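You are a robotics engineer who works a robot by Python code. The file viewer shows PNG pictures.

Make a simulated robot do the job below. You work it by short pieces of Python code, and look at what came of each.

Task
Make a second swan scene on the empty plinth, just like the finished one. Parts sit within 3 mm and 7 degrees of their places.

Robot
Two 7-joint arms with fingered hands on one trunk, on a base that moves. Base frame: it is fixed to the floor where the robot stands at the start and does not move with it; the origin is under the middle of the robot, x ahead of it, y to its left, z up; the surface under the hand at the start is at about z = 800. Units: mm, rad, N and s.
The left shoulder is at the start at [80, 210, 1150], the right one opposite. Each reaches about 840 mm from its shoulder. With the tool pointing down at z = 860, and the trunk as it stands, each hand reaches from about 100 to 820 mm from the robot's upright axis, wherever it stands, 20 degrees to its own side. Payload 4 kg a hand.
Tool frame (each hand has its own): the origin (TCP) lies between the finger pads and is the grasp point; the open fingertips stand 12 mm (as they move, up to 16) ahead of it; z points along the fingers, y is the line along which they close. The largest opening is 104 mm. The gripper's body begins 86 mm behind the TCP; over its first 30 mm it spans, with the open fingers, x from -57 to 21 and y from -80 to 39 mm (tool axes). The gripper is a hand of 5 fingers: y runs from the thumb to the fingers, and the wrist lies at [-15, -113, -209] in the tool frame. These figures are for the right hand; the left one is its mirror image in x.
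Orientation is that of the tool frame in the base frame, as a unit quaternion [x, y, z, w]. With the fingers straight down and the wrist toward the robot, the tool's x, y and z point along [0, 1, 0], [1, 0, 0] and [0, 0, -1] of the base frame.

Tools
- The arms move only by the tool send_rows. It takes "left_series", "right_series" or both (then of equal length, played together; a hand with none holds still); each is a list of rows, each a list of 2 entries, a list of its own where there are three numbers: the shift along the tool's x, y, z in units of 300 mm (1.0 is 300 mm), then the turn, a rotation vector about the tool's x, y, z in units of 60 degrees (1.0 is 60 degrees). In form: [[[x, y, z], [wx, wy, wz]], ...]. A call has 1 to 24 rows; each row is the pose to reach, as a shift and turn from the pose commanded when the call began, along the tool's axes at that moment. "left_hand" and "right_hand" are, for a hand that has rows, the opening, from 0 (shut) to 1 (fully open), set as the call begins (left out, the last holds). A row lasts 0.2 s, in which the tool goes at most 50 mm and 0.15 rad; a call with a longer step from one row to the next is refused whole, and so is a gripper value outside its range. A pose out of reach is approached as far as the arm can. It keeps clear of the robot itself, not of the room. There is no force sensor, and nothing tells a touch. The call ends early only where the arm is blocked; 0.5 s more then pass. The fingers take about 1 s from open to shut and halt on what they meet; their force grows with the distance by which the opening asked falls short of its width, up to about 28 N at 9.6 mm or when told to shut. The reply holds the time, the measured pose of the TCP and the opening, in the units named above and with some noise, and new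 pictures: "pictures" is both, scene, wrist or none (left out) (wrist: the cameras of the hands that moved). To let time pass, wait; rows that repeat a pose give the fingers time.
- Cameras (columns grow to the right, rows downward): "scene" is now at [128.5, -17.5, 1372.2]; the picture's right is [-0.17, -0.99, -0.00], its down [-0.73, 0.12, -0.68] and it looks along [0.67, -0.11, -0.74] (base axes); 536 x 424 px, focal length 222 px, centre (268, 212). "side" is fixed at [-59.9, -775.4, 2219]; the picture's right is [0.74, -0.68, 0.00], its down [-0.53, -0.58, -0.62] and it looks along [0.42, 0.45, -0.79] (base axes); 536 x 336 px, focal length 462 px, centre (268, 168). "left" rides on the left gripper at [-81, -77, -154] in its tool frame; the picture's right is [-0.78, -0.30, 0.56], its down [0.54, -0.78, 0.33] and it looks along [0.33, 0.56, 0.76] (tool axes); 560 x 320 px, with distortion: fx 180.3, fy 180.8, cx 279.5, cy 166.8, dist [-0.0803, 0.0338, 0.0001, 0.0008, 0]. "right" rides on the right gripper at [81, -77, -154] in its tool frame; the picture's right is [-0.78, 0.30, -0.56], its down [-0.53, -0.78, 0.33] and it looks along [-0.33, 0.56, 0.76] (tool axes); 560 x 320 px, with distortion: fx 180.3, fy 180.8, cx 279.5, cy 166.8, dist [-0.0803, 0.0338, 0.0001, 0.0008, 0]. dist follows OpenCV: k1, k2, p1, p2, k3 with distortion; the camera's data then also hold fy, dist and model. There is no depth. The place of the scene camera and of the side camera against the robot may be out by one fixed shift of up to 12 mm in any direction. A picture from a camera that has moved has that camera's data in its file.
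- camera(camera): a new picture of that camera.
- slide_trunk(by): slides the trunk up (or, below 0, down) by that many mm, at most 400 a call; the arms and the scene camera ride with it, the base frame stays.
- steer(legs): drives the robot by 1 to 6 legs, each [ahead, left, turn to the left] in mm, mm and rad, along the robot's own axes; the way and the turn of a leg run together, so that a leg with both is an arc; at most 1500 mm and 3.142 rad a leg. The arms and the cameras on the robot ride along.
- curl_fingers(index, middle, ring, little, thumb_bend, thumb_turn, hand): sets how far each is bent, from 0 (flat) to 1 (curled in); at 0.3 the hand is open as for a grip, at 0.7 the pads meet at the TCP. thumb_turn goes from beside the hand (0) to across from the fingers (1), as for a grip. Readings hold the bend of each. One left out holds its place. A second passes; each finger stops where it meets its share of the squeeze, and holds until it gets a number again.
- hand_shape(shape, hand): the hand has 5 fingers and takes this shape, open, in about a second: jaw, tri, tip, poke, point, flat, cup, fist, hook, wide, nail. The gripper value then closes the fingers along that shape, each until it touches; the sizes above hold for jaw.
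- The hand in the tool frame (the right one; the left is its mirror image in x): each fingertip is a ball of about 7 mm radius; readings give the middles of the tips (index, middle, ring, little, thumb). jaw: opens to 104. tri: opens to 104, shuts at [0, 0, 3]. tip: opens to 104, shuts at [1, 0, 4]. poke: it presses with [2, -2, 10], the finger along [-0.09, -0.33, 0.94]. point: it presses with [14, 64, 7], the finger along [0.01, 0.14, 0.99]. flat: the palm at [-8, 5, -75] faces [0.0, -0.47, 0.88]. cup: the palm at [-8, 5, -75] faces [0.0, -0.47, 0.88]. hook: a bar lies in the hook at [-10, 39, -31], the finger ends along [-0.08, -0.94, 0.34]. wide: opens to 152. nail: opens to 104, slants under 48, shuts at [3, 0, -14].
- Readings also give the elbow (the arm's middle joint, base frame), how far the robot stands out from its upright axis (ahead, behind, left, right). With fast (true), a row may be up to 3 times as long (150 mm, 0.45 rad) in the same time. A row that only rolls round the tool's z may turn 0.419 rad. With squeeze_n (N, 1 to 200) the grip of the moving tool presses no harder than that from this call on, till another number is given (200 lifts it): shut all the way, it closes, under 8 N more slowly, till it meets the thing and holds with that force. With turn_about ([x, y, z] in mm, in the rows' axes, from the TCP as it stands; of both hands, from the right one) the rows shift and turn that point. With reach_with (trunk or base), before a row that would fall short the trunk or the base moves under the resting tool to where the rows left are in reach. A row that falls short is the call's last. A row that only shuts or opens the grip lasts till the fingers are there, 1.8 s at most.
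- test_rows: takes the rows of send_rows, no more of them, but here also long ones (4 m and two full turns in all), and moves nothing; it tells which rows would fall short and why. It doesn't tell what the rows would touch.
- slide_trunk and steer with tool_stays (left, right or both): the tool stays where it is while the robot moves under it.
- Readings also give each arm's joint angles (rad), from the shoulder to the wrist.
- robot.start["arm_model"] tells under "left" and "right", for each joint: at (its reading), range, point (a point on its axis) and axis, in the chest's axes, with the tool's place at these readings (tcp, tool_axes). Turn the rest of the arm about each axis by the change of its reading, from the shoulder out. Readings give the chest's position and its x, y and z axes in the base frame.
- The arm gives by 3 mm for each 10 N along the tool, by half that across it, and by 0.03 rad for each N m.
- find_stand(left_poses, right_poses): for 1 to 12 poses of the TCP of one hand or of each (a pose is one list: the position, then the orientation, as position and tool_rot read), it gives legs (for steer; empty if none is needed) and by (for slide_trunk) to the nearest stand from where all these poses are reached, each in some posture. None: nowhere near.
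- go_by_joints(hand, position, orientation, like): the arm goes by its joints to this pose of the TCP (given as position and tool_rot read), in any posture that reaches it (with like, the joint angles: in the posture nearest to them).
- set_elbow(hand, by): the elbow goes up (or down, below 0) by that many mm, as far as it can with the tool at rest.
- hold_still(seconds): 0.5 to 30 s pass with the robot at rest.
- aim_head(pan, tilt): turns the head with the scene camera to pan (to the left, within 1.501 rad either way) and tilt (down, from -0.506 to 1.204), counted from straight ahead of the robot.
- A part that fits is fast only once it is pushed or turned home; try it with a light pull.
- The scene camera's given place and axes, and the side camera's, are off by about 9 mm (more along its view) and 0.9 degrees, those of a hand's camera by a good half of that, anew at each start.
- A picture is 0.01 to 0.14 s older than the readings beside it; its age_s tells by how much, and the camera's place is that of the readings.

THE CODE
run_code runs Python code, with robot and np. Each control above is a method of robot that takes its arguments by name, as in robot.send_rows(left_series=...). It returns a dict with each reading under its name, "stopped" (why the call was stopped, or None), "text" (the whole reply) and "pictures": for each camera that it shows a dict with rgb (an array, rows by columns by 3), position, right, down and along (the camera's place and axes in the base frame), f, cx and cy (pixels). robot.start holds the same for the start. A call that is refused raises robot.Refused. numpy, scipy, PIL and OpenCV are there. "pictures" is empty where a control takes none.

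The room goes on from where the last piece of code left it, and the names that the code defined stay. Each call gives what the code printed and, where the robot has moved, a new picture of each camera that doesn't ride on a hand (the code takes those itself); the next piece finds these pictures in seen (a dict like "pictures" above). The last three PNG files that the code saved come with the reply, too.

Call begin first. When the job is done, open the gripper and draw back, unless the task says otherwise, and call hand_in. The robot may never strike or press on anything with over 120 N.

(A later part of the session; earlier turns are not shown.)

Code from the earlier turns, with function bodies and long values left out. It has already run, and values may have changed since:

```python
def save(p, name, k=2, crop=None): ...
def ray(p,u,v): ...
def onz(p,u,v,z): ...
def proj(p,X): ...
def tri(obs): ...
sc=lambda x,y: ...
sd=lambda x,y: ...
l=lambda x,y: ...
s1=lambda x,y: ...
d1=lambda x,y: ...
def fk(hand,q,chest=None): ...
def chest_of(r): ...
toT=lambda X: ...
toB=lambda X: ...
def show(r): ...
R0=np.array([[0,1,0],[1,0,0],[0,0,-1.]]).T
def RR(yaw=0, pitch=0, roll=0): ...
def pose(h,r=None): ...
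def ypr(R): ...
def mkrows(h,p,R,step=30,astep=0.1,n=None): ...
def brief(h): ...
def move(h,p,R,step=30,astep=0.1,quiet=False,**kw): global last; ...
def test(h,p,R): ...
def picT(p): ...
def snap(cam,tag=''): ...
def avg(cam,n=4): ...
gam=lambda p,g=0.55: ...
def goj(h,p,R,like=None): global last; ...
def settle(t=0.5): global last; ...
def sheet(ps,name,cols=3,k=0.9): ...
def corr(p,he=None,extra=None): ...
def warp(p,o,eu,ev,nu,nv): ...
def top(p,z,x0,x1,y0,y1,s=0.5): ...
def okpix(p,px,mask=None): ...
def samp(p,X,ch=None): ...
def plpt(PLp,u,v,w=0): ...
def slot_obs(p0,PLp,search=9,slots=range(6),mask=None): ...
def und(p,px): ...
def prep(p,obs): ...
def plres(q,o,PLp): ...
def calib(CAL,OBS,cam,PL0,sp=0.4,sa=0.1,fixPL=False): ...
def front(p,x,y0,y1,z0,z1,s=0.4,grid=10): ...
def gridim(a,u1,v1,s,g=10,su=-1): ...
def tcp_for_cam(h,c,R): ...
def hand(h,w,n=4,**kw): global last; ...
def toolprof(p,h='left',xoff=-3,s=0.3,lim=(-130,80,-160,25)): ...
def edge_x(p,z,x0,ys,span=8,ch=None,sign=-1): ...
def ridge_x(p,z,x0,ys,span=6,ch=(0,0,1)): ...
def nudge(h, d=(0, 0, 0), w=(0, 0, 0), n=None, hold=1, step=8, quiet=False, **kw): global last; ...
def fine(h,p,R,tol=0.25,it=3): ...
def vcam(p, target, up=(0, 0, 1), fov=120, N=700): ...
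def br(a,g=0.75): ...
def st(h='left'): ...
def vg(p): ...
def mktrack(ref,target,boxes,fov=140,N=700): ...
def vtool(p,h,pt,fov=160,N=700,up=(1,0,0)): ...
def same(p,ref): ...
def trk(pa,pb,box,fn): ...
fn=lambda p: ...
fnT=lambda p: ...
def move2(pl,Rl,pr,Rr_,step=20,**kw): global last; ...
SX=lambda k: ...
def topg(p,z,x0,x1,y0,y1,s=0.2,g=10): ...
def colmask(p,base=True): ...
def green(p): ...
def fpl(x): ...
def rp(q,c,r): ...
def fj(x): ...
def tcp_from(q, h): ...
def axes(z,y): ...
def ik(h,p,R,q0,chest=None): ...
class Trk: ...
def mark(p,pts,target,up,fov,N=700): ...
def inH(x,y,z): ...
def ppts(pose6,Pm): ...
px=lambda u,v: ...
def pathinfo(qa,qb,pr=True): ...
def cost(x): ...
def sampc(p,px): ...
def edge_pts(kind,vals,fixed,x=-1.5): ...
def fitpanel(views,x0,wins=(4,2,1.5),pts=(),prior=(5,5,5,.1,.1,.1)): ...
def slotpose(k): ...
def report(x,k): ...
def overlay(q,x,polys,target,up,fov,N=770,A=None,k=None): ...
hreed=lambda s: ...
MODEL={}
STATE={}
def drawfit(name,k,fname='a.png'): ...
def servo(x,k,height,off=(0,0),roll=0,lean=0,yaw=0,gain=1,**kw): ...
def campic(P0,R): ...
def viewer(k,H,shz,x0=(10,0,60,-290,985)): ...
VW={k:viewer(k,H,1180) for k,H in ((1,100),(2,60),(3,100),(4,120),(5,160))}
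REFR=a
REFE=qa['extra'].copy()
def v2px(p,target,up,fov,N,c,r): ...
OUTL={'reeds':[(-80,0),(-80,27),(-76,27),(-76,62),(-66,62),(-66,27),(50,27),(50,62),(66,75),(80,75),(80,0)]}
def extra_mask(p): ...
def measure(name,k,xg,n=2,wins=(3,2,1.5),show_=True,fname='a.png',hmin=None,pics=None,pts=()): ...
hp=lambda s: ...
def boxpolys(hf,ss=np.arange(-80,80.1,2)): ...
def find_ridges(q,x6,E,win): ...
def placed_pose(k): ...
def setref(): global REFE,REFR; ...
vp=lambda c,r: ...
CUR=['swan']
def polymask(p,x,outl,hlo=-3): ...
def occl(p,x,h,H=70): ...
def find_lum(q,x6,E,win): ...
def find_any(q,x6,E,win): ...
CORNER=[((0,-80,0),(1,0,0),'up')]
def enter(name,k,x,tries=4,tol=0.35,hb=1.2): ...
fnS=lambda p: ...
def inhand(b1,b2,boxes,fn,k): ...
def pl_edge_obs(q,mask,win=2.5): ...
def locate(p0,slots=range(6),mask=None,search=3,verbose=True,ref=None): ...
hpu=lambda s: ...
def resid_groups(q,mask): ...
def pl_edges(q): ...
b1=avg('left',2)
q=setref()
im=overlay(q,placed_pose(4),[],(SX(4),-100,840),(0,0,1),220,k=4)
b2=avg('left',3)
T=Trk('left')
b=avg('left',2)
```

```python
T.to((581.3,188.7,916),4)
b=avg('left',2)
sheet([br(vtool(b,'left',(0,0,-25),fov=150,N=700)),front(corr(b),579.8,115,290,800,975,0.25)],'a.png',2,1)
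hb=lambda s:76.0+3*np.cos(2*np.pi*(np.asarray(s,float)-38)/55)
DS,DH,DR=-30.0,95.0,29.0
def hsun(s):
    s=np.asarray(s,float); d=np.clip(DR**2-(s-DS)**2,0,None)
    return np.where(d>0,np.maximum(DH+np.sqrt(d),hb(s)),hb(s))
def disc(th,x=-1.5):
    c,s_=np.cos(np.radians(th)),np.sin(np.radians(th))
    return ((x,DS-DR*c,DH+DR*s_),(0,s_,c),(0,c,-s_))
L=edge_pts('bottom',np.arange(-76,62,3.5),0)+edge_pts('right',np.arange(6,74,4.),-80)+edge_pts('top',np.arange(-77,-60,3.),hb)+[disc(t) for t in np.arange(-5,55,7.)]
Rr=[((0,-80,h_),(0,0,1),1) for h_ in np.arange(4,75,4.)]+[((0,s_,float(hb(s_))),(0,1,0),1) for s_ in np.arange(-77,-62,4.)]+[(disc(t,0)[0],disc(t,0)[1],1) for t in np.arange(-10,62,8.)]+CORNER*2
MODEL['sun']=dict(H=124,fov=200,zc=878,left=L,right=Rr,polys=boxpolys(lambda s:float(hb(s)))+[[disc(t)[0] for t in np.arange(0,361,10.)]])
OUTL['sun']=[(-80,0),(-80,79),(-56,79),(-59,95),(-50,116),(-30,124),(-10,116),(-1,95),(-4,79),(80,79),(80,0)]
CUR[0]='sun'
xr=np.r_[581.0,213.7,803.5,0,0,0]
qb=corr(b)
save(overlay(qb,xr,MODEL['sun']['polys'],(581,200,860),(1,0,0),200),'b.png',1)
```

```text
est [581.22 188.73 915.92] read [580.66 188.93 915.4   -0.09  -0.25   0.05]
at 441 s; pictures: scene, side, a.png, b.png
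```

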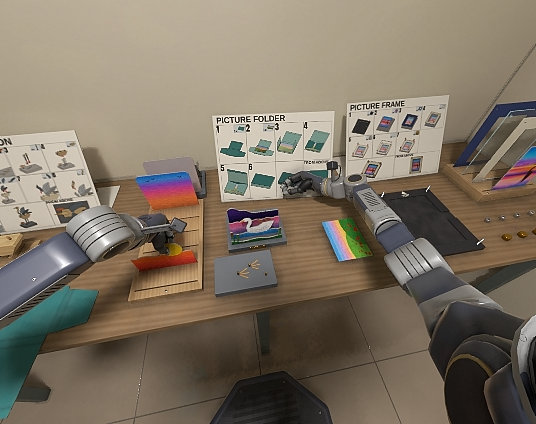

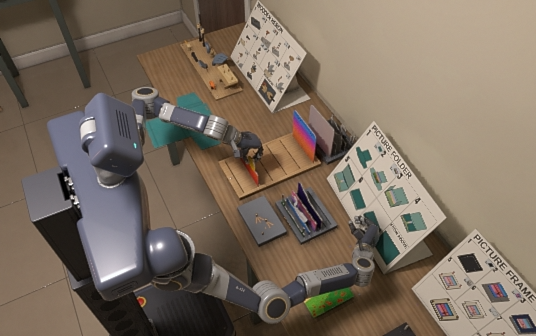

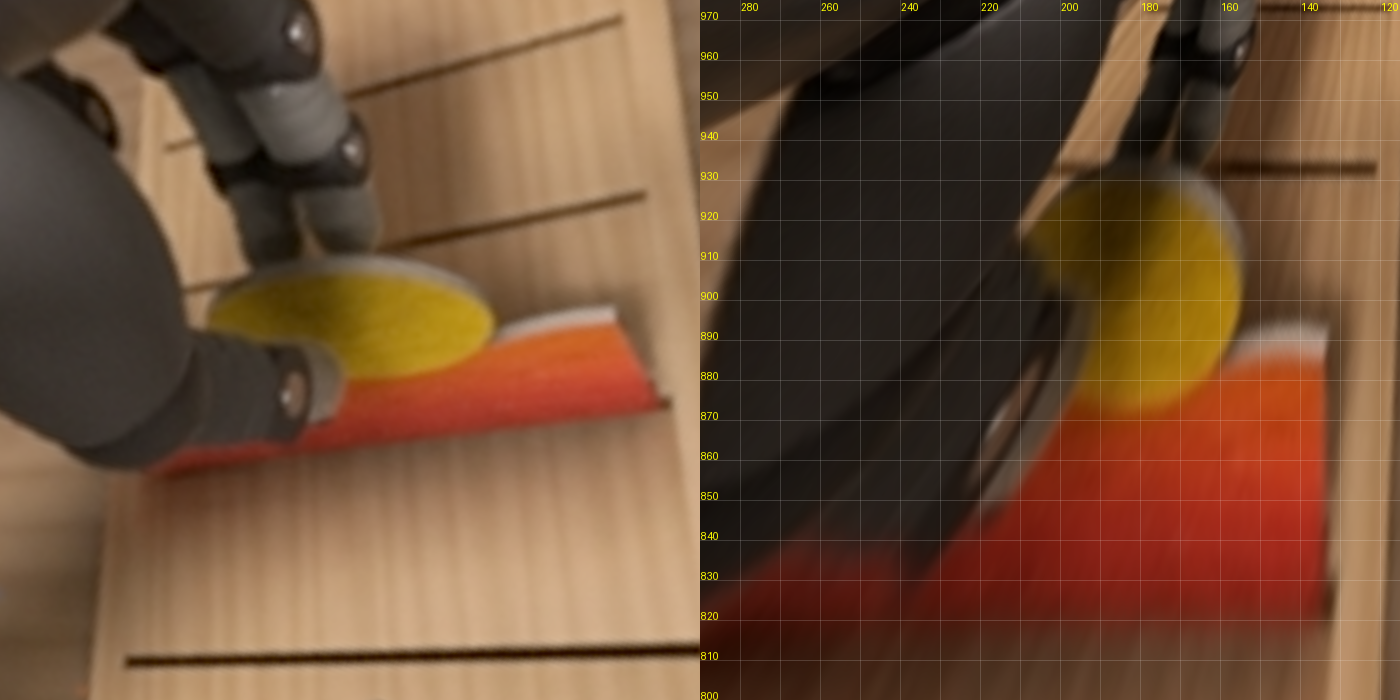

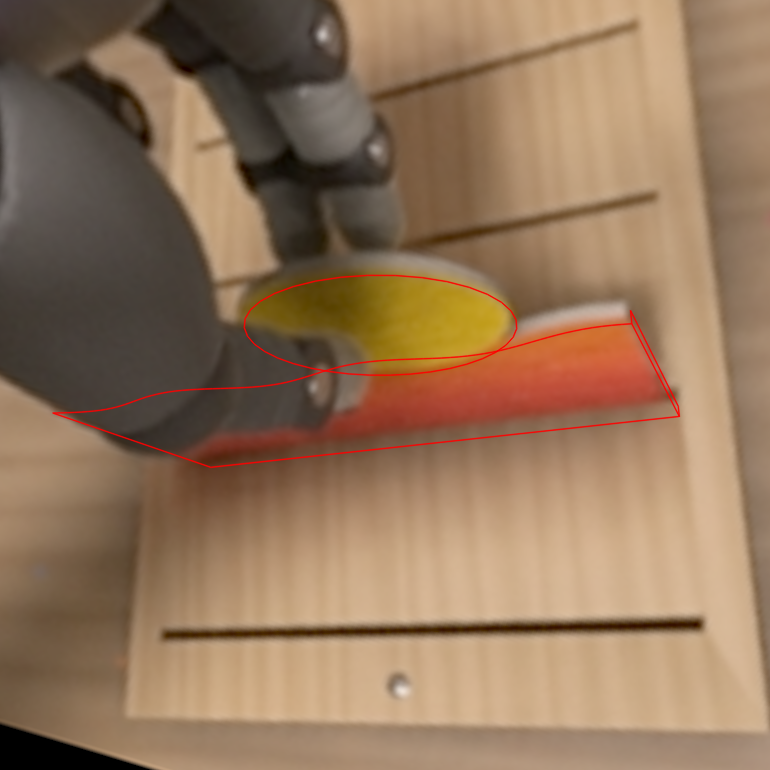

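```python
nudge('left',(0.8,0,0),quiet=True)
hand('left',0,6,squeeze_n=8)
nudge('left',(0,0,12),step=3,hold=0); nudge('left',(0,0,20),step=5)
b=avg('left',2)
P=pose('left')[0]; xg=np.r_[P[0],P[1]+25,P[2]-112.5,0,0,0]
save(overlay(corr(b),xg,MODEL['sun']['polys'],(581,200,890),(1,0,0),200),'b.png',1)
```

```text
left width 0.1 tips [[-9.2, 6.0, 4.2], [7.8, 5.5, 3.9], [23.9, -7.1, -62.8], [35.8, -8.3, -68.3], [0.4, -6.7, 3.4]] [0.7, 0.7, 1.0, 1.0, 0.7, 1.0]
  left p [581.38 187.36 928.4 ] ypr [-0.09 -0.16 -0.02] w 0.1 elb [ 313.06  456.28 1093.9 ] stop None chestz 1184.0
  left p [582.26 187.18 947.8 ] ypr [-0.09 -0.16 -0.02] w 1.5 elb [ 319.71  460.5  1104.4 ] stop None chestz 1183.7
at 446 s; pictures: scene, side, b.png
```

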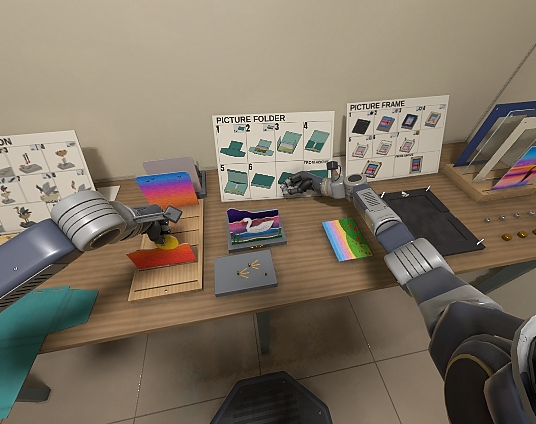

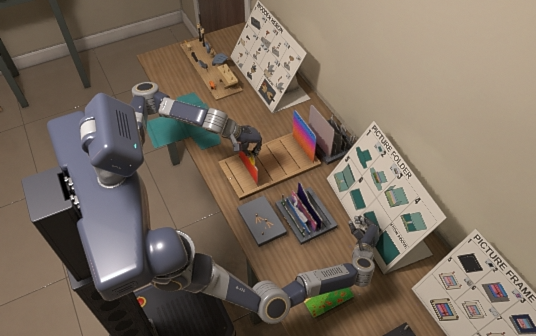

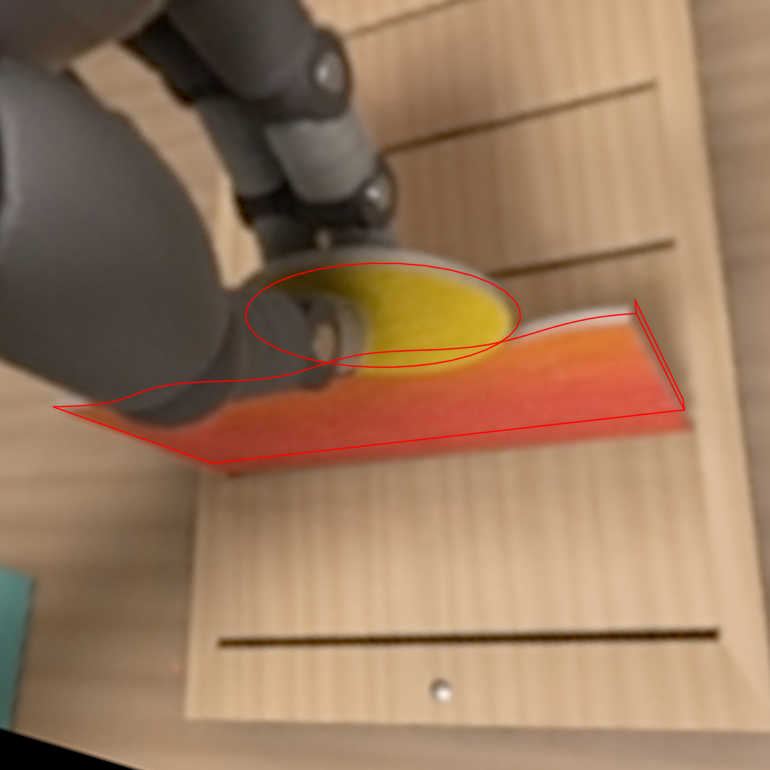

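```python
move('left',np.array([640,188,1000]),R0,step=16,quiet=True)
move('left',np.array([714,120,1035]),R0,step=20,quiet=True)
move('left',np.array([714,-76.4,1035]),R0,step=22)
b=snap('left'); a=snap('right')
P=pose('left')[0]; xg=np.r_[P[0]-5,P[1]+25,P[2]-112.5,0,0.04,0]
sheet([overlay(corr(a,None,REFE),xg,MODEL['sun']['polys'],(SX(4),-90,940),(0,0,1),260,k=4),overlay(corr(b),xg,MODEL['sun']['polys'],(SX(4),-70,950),(1,0,0),200,k=4)],'a.png',2,1)
```

```text
left p [ 717.02  -76.66 1032.3 ] ypr [-0.16  0.26  0.52] w 0.4 elb [ 472.5  204.8 1186.8] stop None chestz 1184.3
at 451 s; pictures: scene, side, a.png
```

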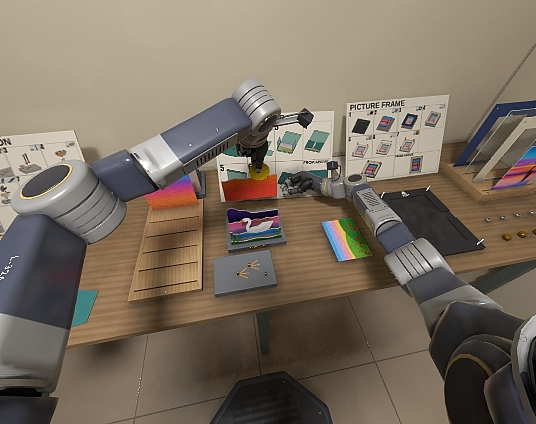

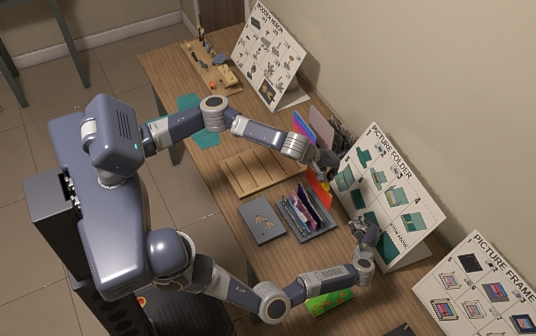

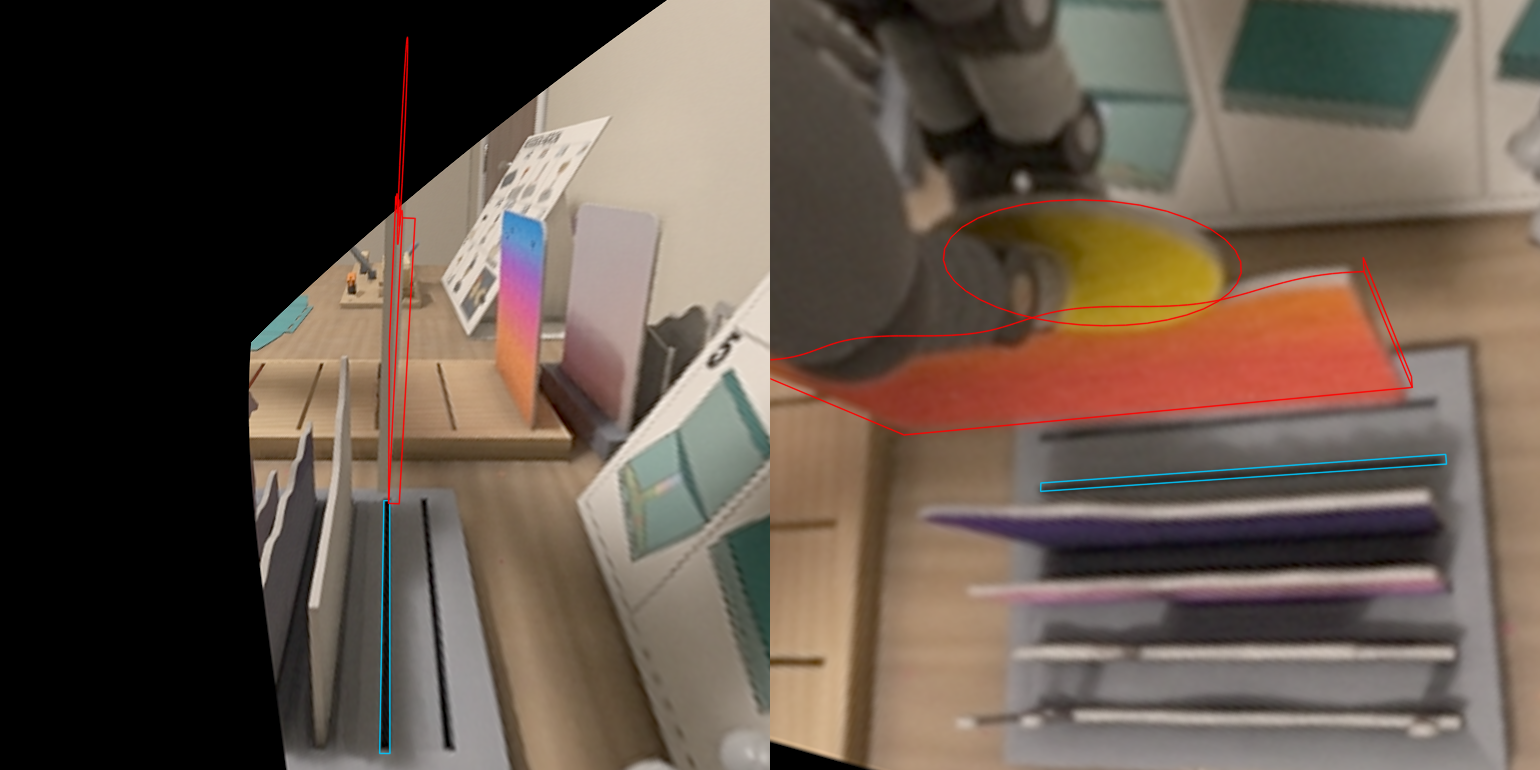

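```python
nudge('left',(0,0,-76),step=12)
a=avg('right',2); b=avg('left',2)
P=pose('left')[0]; xg=np.r_[P[0]-4,P[1]+26,P[2]-112.5,0,0.035,0]
tg=(SX(4),-131,885); tl=(SX(4),-75,885)
sheet([br(vcam(a,tg,fov=160,N=800)),br(vcam(b,tl,up=(1,0,0),fov=180,N=800))],'a.png',2,1)
```

```text
left p [714.72 -74.58 956.4 ] ypr [-0.16  0.26  0.52] w 0.4 elb [ 471.73  210.49 1148.1 ] stop None chestz 1187.8
at 454 s; pictures: scene, side, a.png
```

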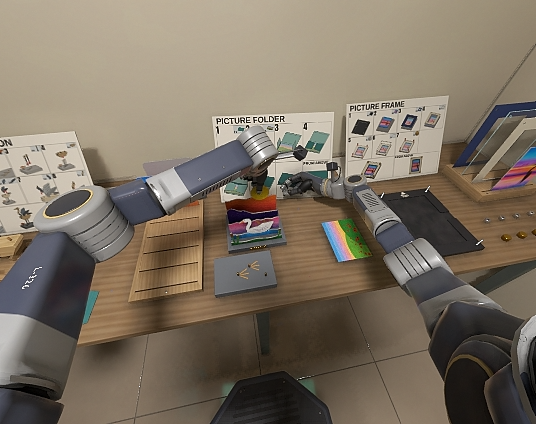

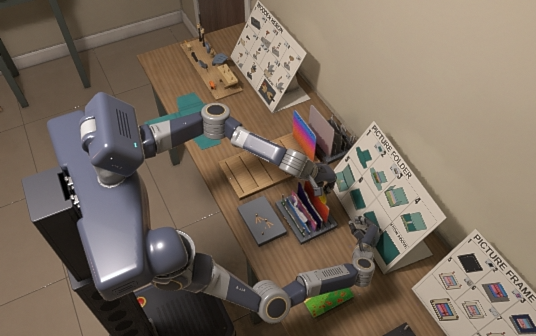

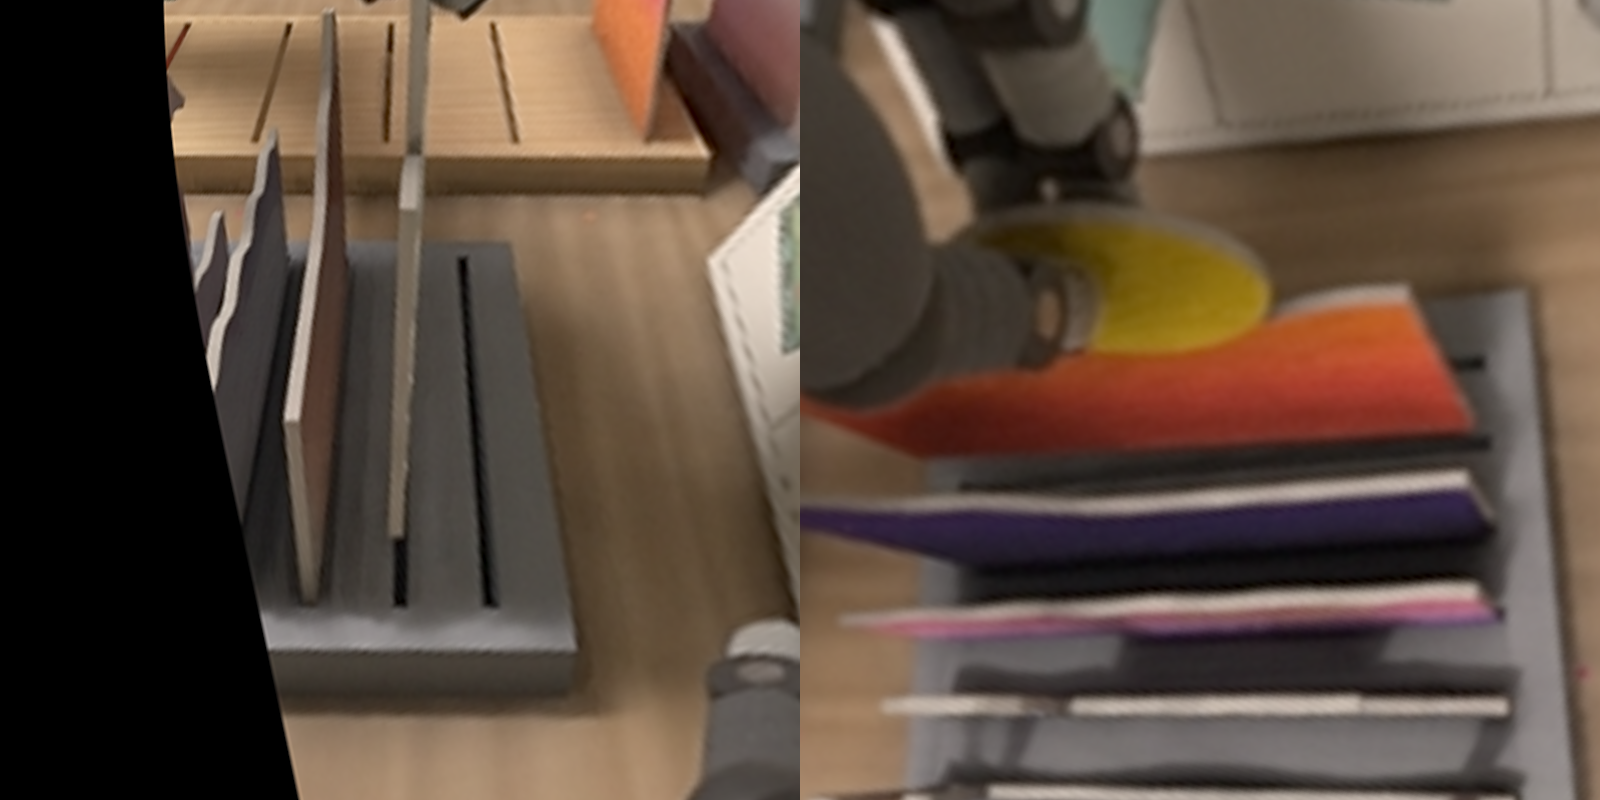

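```python
pts=[('right',(0,-80,0),v2px(a,tg,(0,0,1),160,800,396,538)),('right',(0,-80,float(hb(-80))),v2px(a,tg,(0,0,1),160,800,408.5,209)),
     ('left',(-1.5,-80,0),v2px(b,tl,(1,0,0),180,800,1474-800,429)),('left',(-1.5,-80,float(hb(-80))),v2px(b,tl,(1,0,0),180,800,1413-800,303)),('left',(-1.5,80,0),v2px(b,tl,(1,0,0),180,800,918-800,458))]
MODEL['sun']['left']=MODEL['sun']['left']+edge_pts('bottom',np.arange(63,78,3.5),0)+edge_pts('left',np.arange(5,40,5.),80)
x=measure('sun',4,xg,pics=(b,a),wins=(4,3,2,1.5),pts=pts)
for qq,Pm,n,o in STATE['A']:
    r=((proj(qq,ppts(x,Pm))-o)*n).sum(1); print(qq['cam'],[(int(p[1]),int(p[2]),round(float(v),1)) for p,v in zip(Pm,r)])
```

```text
locate right slots (np.int64(20), np.int64(1), '0.06') edges 32 0.10 [ 0.54 -0.66 -0.29 -0.02 -0.02 -0.03]
  locate left slots 0 edges 15 0.05 [ 0.15  0.52 -0.46  0.07  0.   -0.07]
  n [84, 31] med px [0.08, 0.14] sd [0.06 0.15 0.18] [0.16 0.07 0.05]
  vs slot: left end [ 5.99 80.68 19.67] mid [ 2.55  0.78 21.69] right end [ -0.89 -79.12  23.7 ] | roll,lean,yaw [-1.4   2.09 -2.49]
left [(-76, 0, 0.1), (-72, 0, 0.0), (-69, 0, 0.0), (-65, 0, 0.0), (-62, 0, 0.0), (-58, 0, 0.0), (-55, 0, 0.1), (-51, 0, 0.0), (-48, 0, 0.0), (-44, 0, 0.1), (-41, 0, 0.1), (-37, 0, 0.1), (-34, 0, 0.1), (-30, 0, 0.0), (-27, 0, 0.0), (-23, 0, 0.0), (-20, 0, 0.1), (-16, 0, 0.1), (-13, 0, 0.1), (-9, 0, 0.1), (-6, 0, 0.1), (-2, 0, 0.1), (1, 0, 0.1), (4, 0, 0.1), (8, 0, 0.1), (11, 0, -0.1), (15, 0, -0.1), (18, 0, -0.2), (22, 0, -0.2), (25, 0, -0.1), (29, 0, -0.1), (32, 0, 0.0), (36, 0, 0.0), (39, 0, -0.1), (43, 0, -0.1), (46, 0, -0.2), (50, 0, -0.2), (53, 0, -0.2), (57, 0, -0.1), (60, 0, 0.0), (-80, 6, 0.2), (-80, 10, 0.0), (-80, 14, -0.1), (-80, 18, -0.1), (-80, 22, -0.1), (-80, 26, -0.1), (-80, 30, -0.0), (-80, 34, 0.0), (-80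, 38, 0.1), (-80, 42, 0.1), (-80, 46, 0.1), (-80, 50, 0.1), (-80, 54, 0.1), (-80, 58, 0.1), (-80, 62, 0.0), (-80, 66, 0.0), (-80, 70, 0.0), (-77, 78, 0.7), (-74, 78, 0.8), (-71, 78, 1.0), (-68, 78, 1.0), (-65, 78, 1.1), (-62, 77, 1.2), (-58, 92, -0.6), (-58, 96, -0.4), (-58, 99, -0.4), (-57, 102, -0.2), (-56, 106, -0.2), (-55, 109, 0.1), (-53, 112, 0.1), (-50, 115, 0.1), (-48, 117, 0.2), (63, 0, 0.0), (66, 0, -0.1), (70, 0, -0.1), (73, 0, -0.1), (77, 0, -0.1), (80, 5, 0.1), (80, 10, 0.2), (80, 15, -0.0), (80, 20, 0.1), (80, 25, 0.1), (80, 30, 0.1), (80, 35, 0.4)]
right [(-80, 4, 0.1), (-80, 8, 0.1), (-80, 12, 0.1), (-80, 16, 0.1), (-80, 20, -0.1), (-80, 24, 0.0), (-80, 28, 0.1), (-80, 32, -0.0), (-80, 36, 0.1), (-80, 40, 0.1), (-80, 44, -0.2), (-80, 48, -0.2), (-80, 52, -0.1), (-80, 56, -0.1), (-80, 60, -0.0), (-80, 64, -0.1), (-80, 68, -0.1), (-80, 72, -0.2), (-77, 78, -0.1), (-73, 78, 0.9), (-69, 78, 0.7), (-65, 78, 0.8), (-52, 112, 1.1), (-50, 115, 1.2), (-47, 118, 1.2), (-80, 0, 0.2), (-80, 0, 0.2), (-80, 0, 0.2), (-80, 0, 0.2), (-80, 0, 0.2), (-80, 0, 0.2)]
at 454 s; pictures: a.png
```

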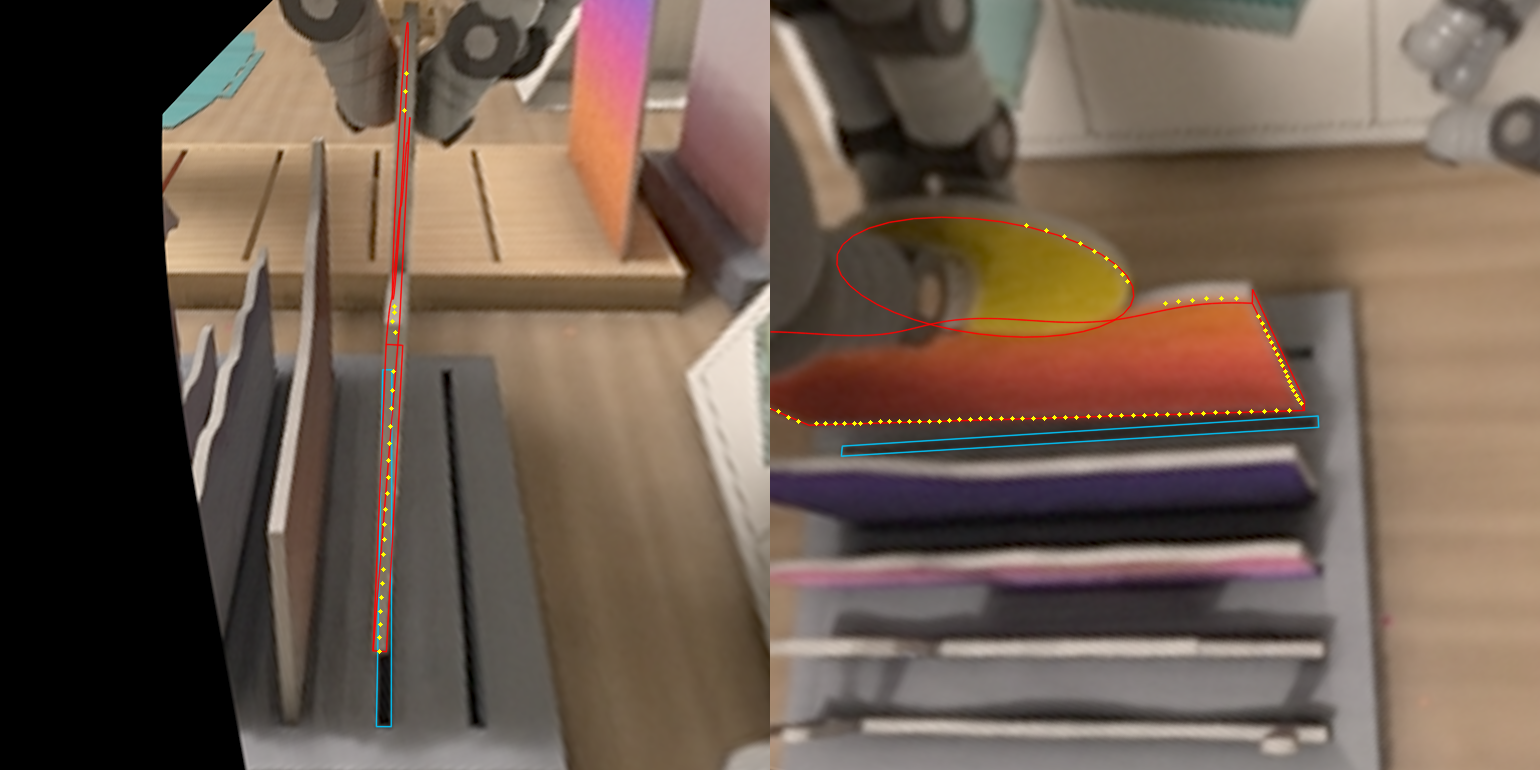

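```python
hr=lambda s:np.interp(s,[-80,-77,-74,-68,-62,-58],[78.6,79.6,80.3,80.9,80.4,79.3])
DS=-29.5
L=edge_pts('bottom',np.arange(-76,78,3.5),0)+edge_pts('right',np.arange(6,74,4.),-80)+edge_pts('top',np.arange(-77,-60,3.),hr)+[disc(t) for t in np.arange(-5,55,7.)]+edge_pts('left',np.arange(5,33,5.),80)
Rr=[((0,-80,h_),(0,0,1),1) for h_ in np.arange(4,75,4.)]+[((0,s_,float(hr(s_))),(0,1,0),1) for s_ in np.arange(-77,-62,4.)]+[(disc(t,0)[0],disc(t,0)[1],0) for t in np.arange(-10,22,6.)]+[(disc(t,0)[0],disc(t,0)[1],1) for t in np.arange(42,70,6.)]+CORNER*2
MODEL['sun'].update(left=L,right=Rr)
xg=servo(x,4,6,step=5,hold=2); x=measure('sun',4,xg)
qq,Pm,n,o=STATE['A'][1]; r=((proj(qq,ppts(x,Pm))-o)*n).sum(1); print([(int(p[1]),int(p[2]),round(float(v),1)) for p,v in zip(Pm,r)])
```

```text
move [ -5.54  -3.46 -16.25] [ 1.4  -2.09  2.49]
  left p [709.41 -78.76 941.3 ] ypr [2.55 2.01 1.76] w 0.4 elb [ 468.65  201.73 1142.9 ] stop None chestz 1187.8
  locate right slots (np.int64(23), np.int64(2), '0.09') edges 34 0.09 [ 0.55 -0.56 -0.1  -0.   -0.02 -0.01]
  locate left slots 0 edges 15 0.08 [ 0.13 -0.    0.07 -0.01 -0.01 -0.05]
  n [82, 37] med px [0.11, 0.1] sd [0.09 0.15 0.25] [0.14 0.04 0.06]
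  vs slot: left end [-1.14 79.3   7.08] mid [-0.98 -0.7   7.33] right end [ -0.82 -80.7    7.58] | roll,lean,yaw [-0.18  0.03  0.11]
[(-80, 4, 0.0), (-80, 8, 0.0), (-80, 12, -0.0), (-80, 16, 0.0), (-80, 20, 0.0), (-80, 24, 0.1), (-80, 28, 0.1), (-80, 32, 0.1), (-80, 36, 0.1), (-80, 40, 0.0), (-80, 44, -0.0), (-80, 48, -0.0), (-80, 52, 0.0), (-80, 56, 0.0), (-80, 60, 0.0), (-80, 64, -0.1), (-80, 68, -0.1), (-80, 72, -0.1), (-77, 79, 0.0), (-73, 80, 0.1), (-69, 80, 0.1), (-65, 80, 0.1), (-58, 96, 0.2), (-58, 99, 0.1), (-57, 102, 0.1), (-56, 104, 0.5), (-51, 114, -0.1), (-48, 116, 0.1), (-46, 118, 0.2), (-44, 120, 0.0), (-41, 121, -0.8), (-80, 0, 0.5), (-80, 0, 0.5), (-80, 0, 0.5), (-80, 0, 0.5), (-80, 0, 0.5), (-80, 0, 0.5)]
at 455 s; pictures: scene, side, a.png
```

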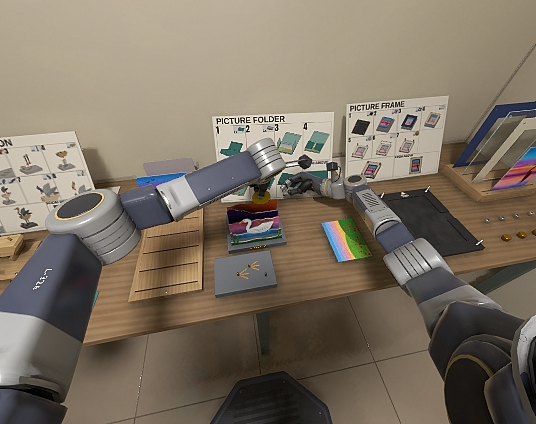

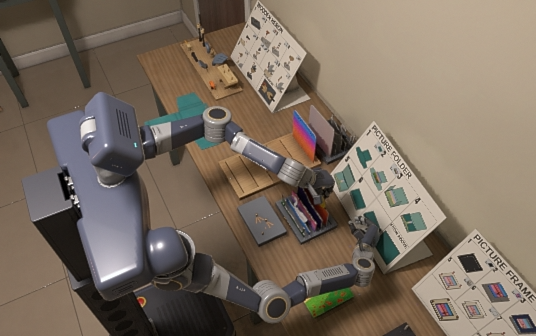

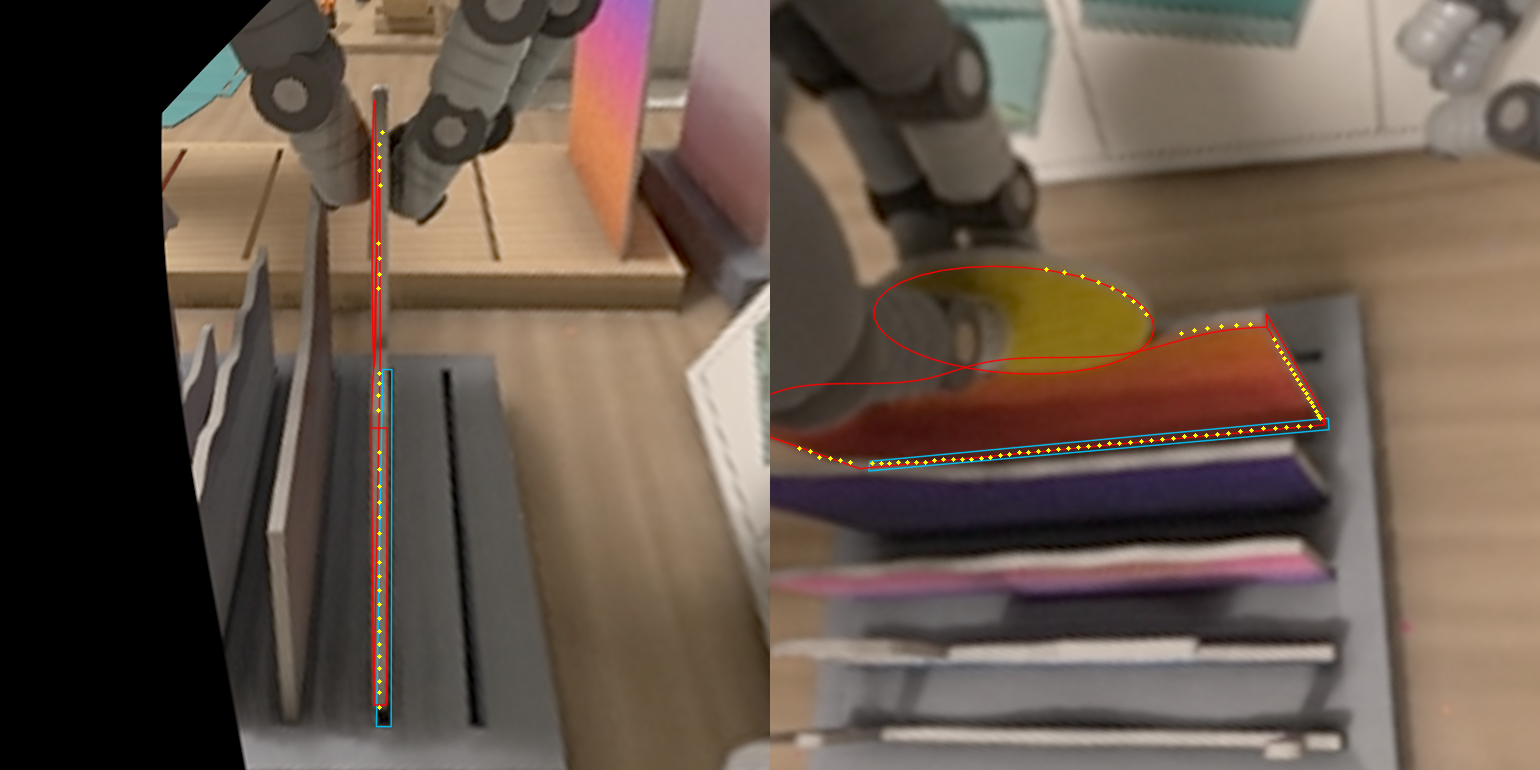

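```python
MODEL['sun']['left']=edge_pts('bottom',np.arange(-76,30,3.5),0)+edge_pts('right',np.arange(6,74,4.),-80)+edge_pts('top',np.arange(-77,-60,3.),hr)+[disc(t) for t in np.arange(-5,55,7.)]+edge_pts('left',np.arange(12,33,4.),80)
x,ok=enter('sun',4,x,tries=3); print(ok)
```

```text
move [ 0.98  0.7  -5.95] [-0.  0.  0.]
  left p [709.51 -79.15 935.6 ] ypr [2.55 2.01 1.76] w 0.4 elb [ 467.05  203.89 1138.7 ] stop None chestz 1187.8
  locate right slots (np.int64(23), np.int64(2), '0.09') edges 33 0.10 [ 0.57 -0.91  0.07  0.   -0.02  0.  ]
  locate left slots 0 edges 12 0.04 [-0.47  0.2  -0.02  0.03  0.06 -0.02]
  n [69, 37] med px [0.09, 0.1] sd [0.08 0.15 0.2 ] [0.14 0.05 0.06]
  vs slot: left end [-0.87 79.39  1.95] mid [-0.41 -0.6   2.4 ] right end [  0.06 -80.6    2.86] | roll,lean,yaw [-0.33  0.22  0.33]
  move [ 0.24  0.6  -0.88] [-0.   -0.   -0.33]
  left p [710.16 -78.46 934.  ] ypr [2.55 2.01 1.76] w 0.4 elb [ 467.05  203.89 1138.7 ] stop None chestz 1187.8
  locate right slots (np.int64(23), np.int64(2), '0.07') edges 33 0.08 [ 0.56 -0.92  0.06  0.01 -0.02 -0.  ]
  locate left slots 0 edges 13 0.03 [-0.8  -0.   -0.26 -0.01  0.09  0.01]
  n [69, 37] med px [0.12, 0.08] sd [0.1  0.16 0.25] [0.14 0.05 0.07]
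  vs slot: left end [-0.96 80.16  1.77] mid [-0.69  0.16  2.15] right end [ -0.42 -79.84   2.53] | roll,lean,yaw [-0.27  0.17  0.19]
  move [ 0.6  -0.17 -0.68] [-0.   -0.   -0.19]
  left p [710.76 -77.99 933.2 ] ypr [2.14 2.44 1.57] w 0.4 elb [ 468.17  205.53 1139.4 ] stop None chestz 1187.8
  locate right slots (np.int64(23), np.int64(2), '0.09') edges 33 0.12 [ 0.54 -0.91  0.04  0.01 -0.02 -0.  ]
  locate left slots 0 edges 12 0.02 [-0.92 -0.09 -0.56 -0.02  0.11  0.02]
  n [69, 36] med px [0.08, 0.04] sd [0.08 0.13 0.15] [0.13 0.04 0.06]
  vs slot: left end [ 0.76 80.56  1.31] mid [0.6  0.56 1.47] right end [  0.44 -79.44   1.63] | roll,lean,yaw [-0.11 -0.06 -0.12]
False
at 458 s; pictures: scene, side, a.png
```

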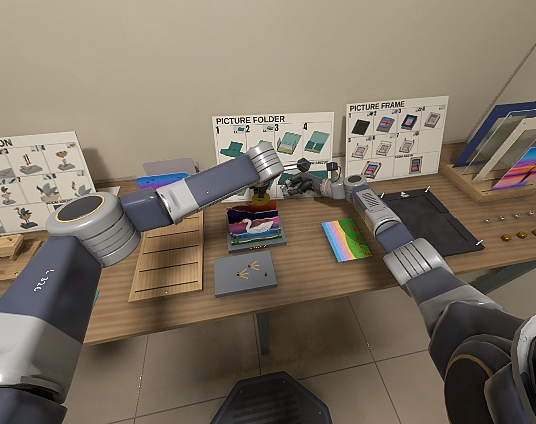

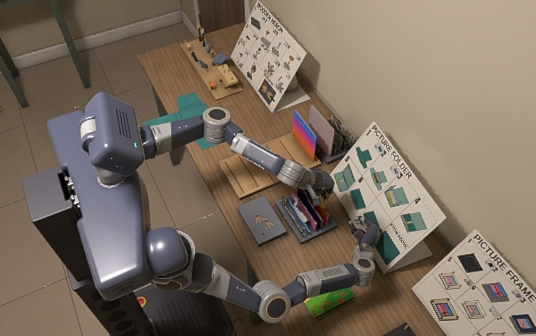

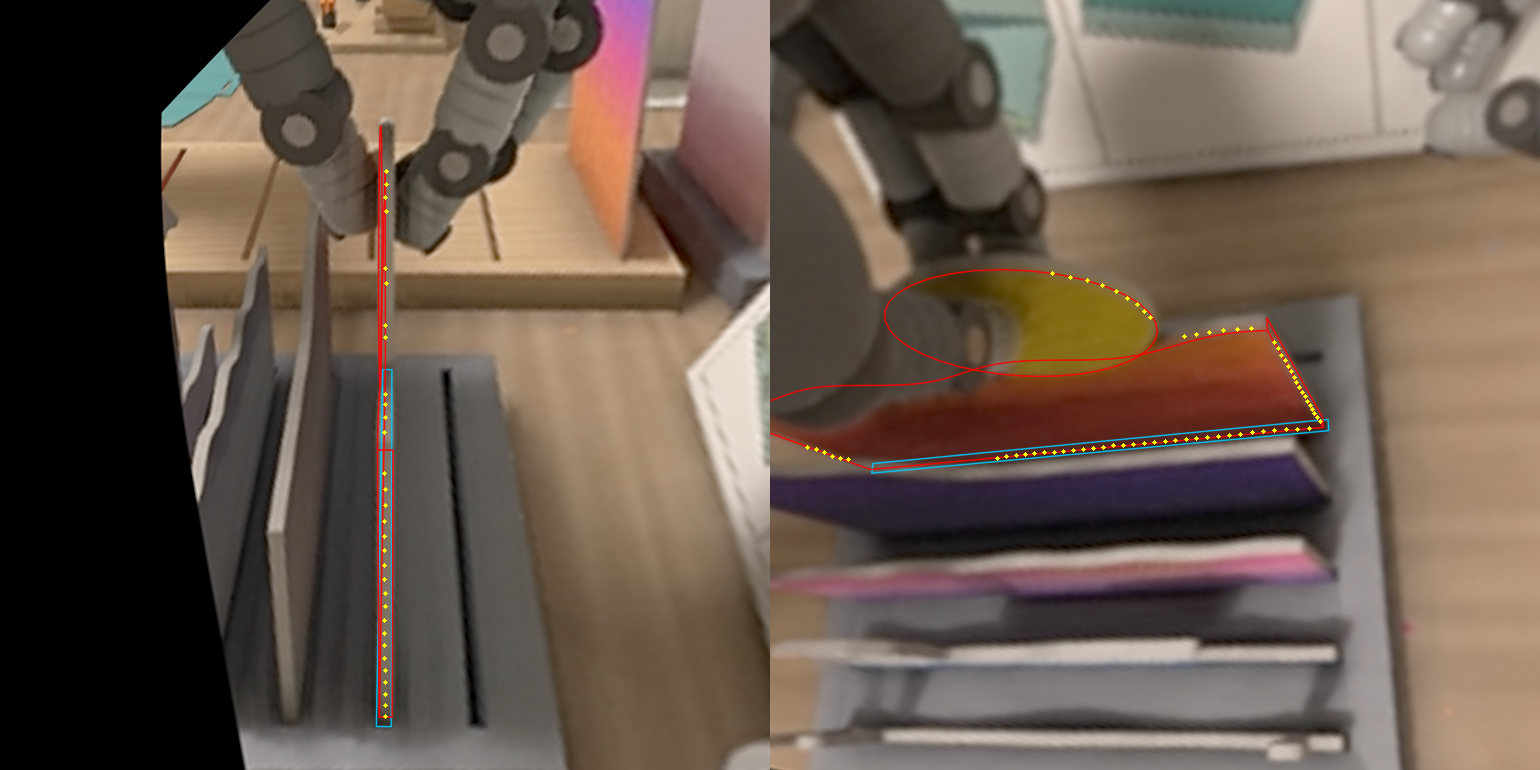

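```python
x,ok=enter('sun',4,x,tries=3,hb=0.9); print(ok)
```

```text
move [-0.6  -0.56 -0.46] [ 0.  0. -0.]
  left p [710.61 -78.24 933.2 ] ypr [2.14 2.44 1.57] w 0.4 elb [ 468.17  205.53 1139.4 ] stop None chestz 1187.8
  locate right slots (np.int64(23), np.int64(2), '0.07') edges 33 0.10 [ 0.57 -0.78  0.01  0.   -0.02 -0.  ]
  locate left slots 0 edges 12 0.06 [-0.83  0.05 -0.64  0.    0.1   0.02]
  n [69, 36] med px [0.09, 0.06] sd [0.08 0.14 0.17] [0.14 0.04 0.06]
  vs slot: left end [ 0.67 80.66  1.71] mid [0.53 0.66 1.83] right end [  0.38 -79.34   1.96] | roll,lean,yaw [-0.09 -0.08 -0.11]
  move [-0.53 -0.66 -0.84] [-0. -0. -0.]
  left p [710.62 -79.06 932.  ] ypr [2.14 2.44 1.57] w 0.4 elb [ 469.82  201.62 1136.1 ] stop None chestz 1187.8
  locate right slots (np.int64(23), np.int64(2), '0.09') edges 33 0.09 [ 0.6  -0.81 -0.    0.   -0.02 -0.  ]
  locate left slots 0 edges 11 0.04 [ 0.73  0.47 -0.36  0.07 -0.05 -0.04]
  n [69, 36] med px [0.09, 0.08] sd [0.08 0.14 0.22] [0.13 0.05 0.06]
  vs slot: left end [ 0.4  79.31  0.37] mid [ 0.38 -0.69  0.51] right end [  0.35 -80.69   0.65] | roll,lean,yaw [-0.1  -0.22 -0.02]
  move [-0.38  0.69  0.49] [-0. -0.  0.]
  left p [709.93 -77.59 933.6 ] ypr [2.14 2.44 1.57] w 0.4 elb [ 469.82  201.62 1136.1 ] stop None chestz 1187.8
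  locate right slots (np.int64(23), np.int64(2), '0.06') edges 34 0.11 [ 0.54 -0.83 -0.    0.   -0.02 -0.01]
  locate left slots 0 edges 11 0.09 [ 0.12  0.5  -0.52  0.07  0.02 -0.02]
  n [69, 36] med px [0.08, 0.06] sd [0.09 0.14 0.22] [0.14 0.05 0.06]
  vs slot: left end [ 0.6  79.07  0.48] mid [ 0.43 -0.93  0.72] right end [  0.25 -80.93   0.96] | roll,lean,yaw [-0.17 -0.2  -0.13]
False
at 460 s; pictures: scene, side, a.png
```

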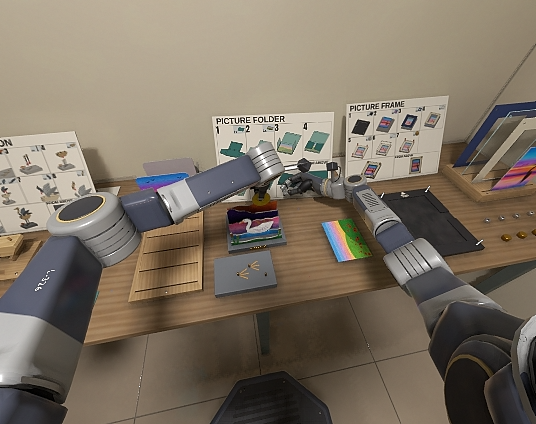

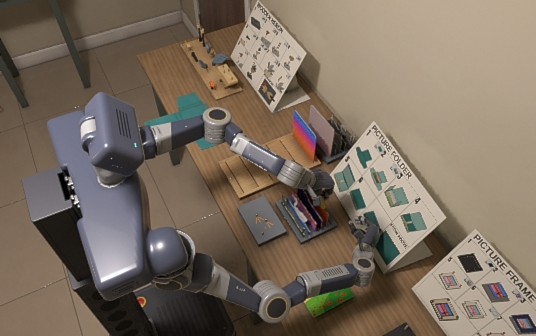

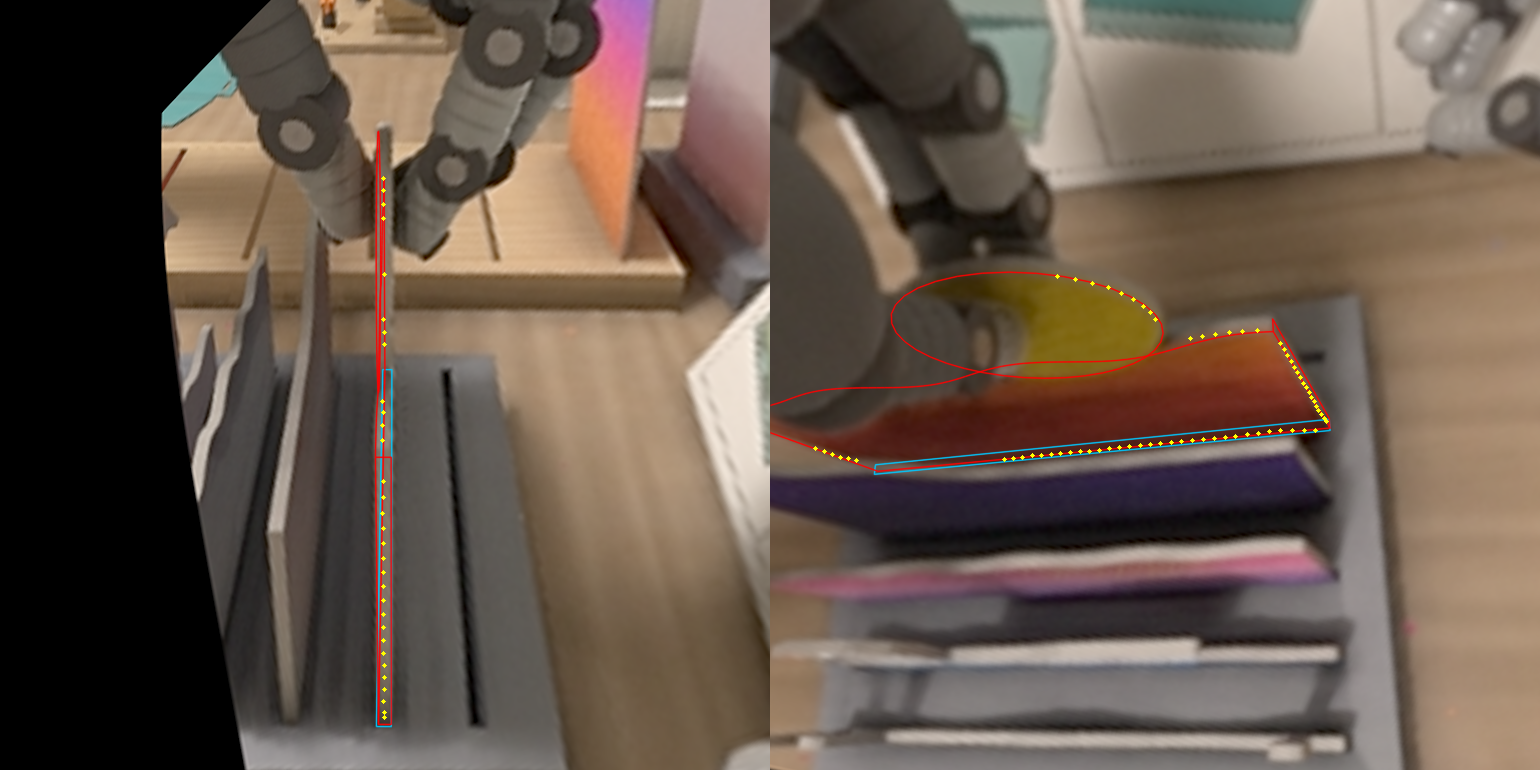

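```python
nudge('left',(-0.1,0.1,-3.8),step=1,hold=1)
x=measure('sun',4,x+np.r_[-0.4,0.7,-3.3,0,0,0],wins=(2.5,1.5),hmin=4)
```

```text
left p [709.38 -78.66 929.3 ] ypr [2.14 2.44 1.57] w 0.4 elb [ 470.66  206.29 1132.9 ] stop None chestz 1187.8
  locate right slots (np.int64(23), np.int64(2), '0.06') edges 34 0.12 [ 0.55 -0.94  0.07  0.   -0.02 -0.  ]
  locate left slots 0 edges 12 0.03 [-0.42  0.32 -0.4   0.05  0.07  0.02]
  n [38, 28] med px [0.09, 0.06] sd [0.19 0.15 0.26] [0.14 0.07 0.11]
  vs slot: left end [ 1.08 80.   -3.2 ] mid [ 0.73 -0.   -3.07] right end [  0.38 -80.    -2.95] | roll,lean,yaw [-0.09 -0.21 -0.25]
at 461 s; pictures: scene, side, a.png
```

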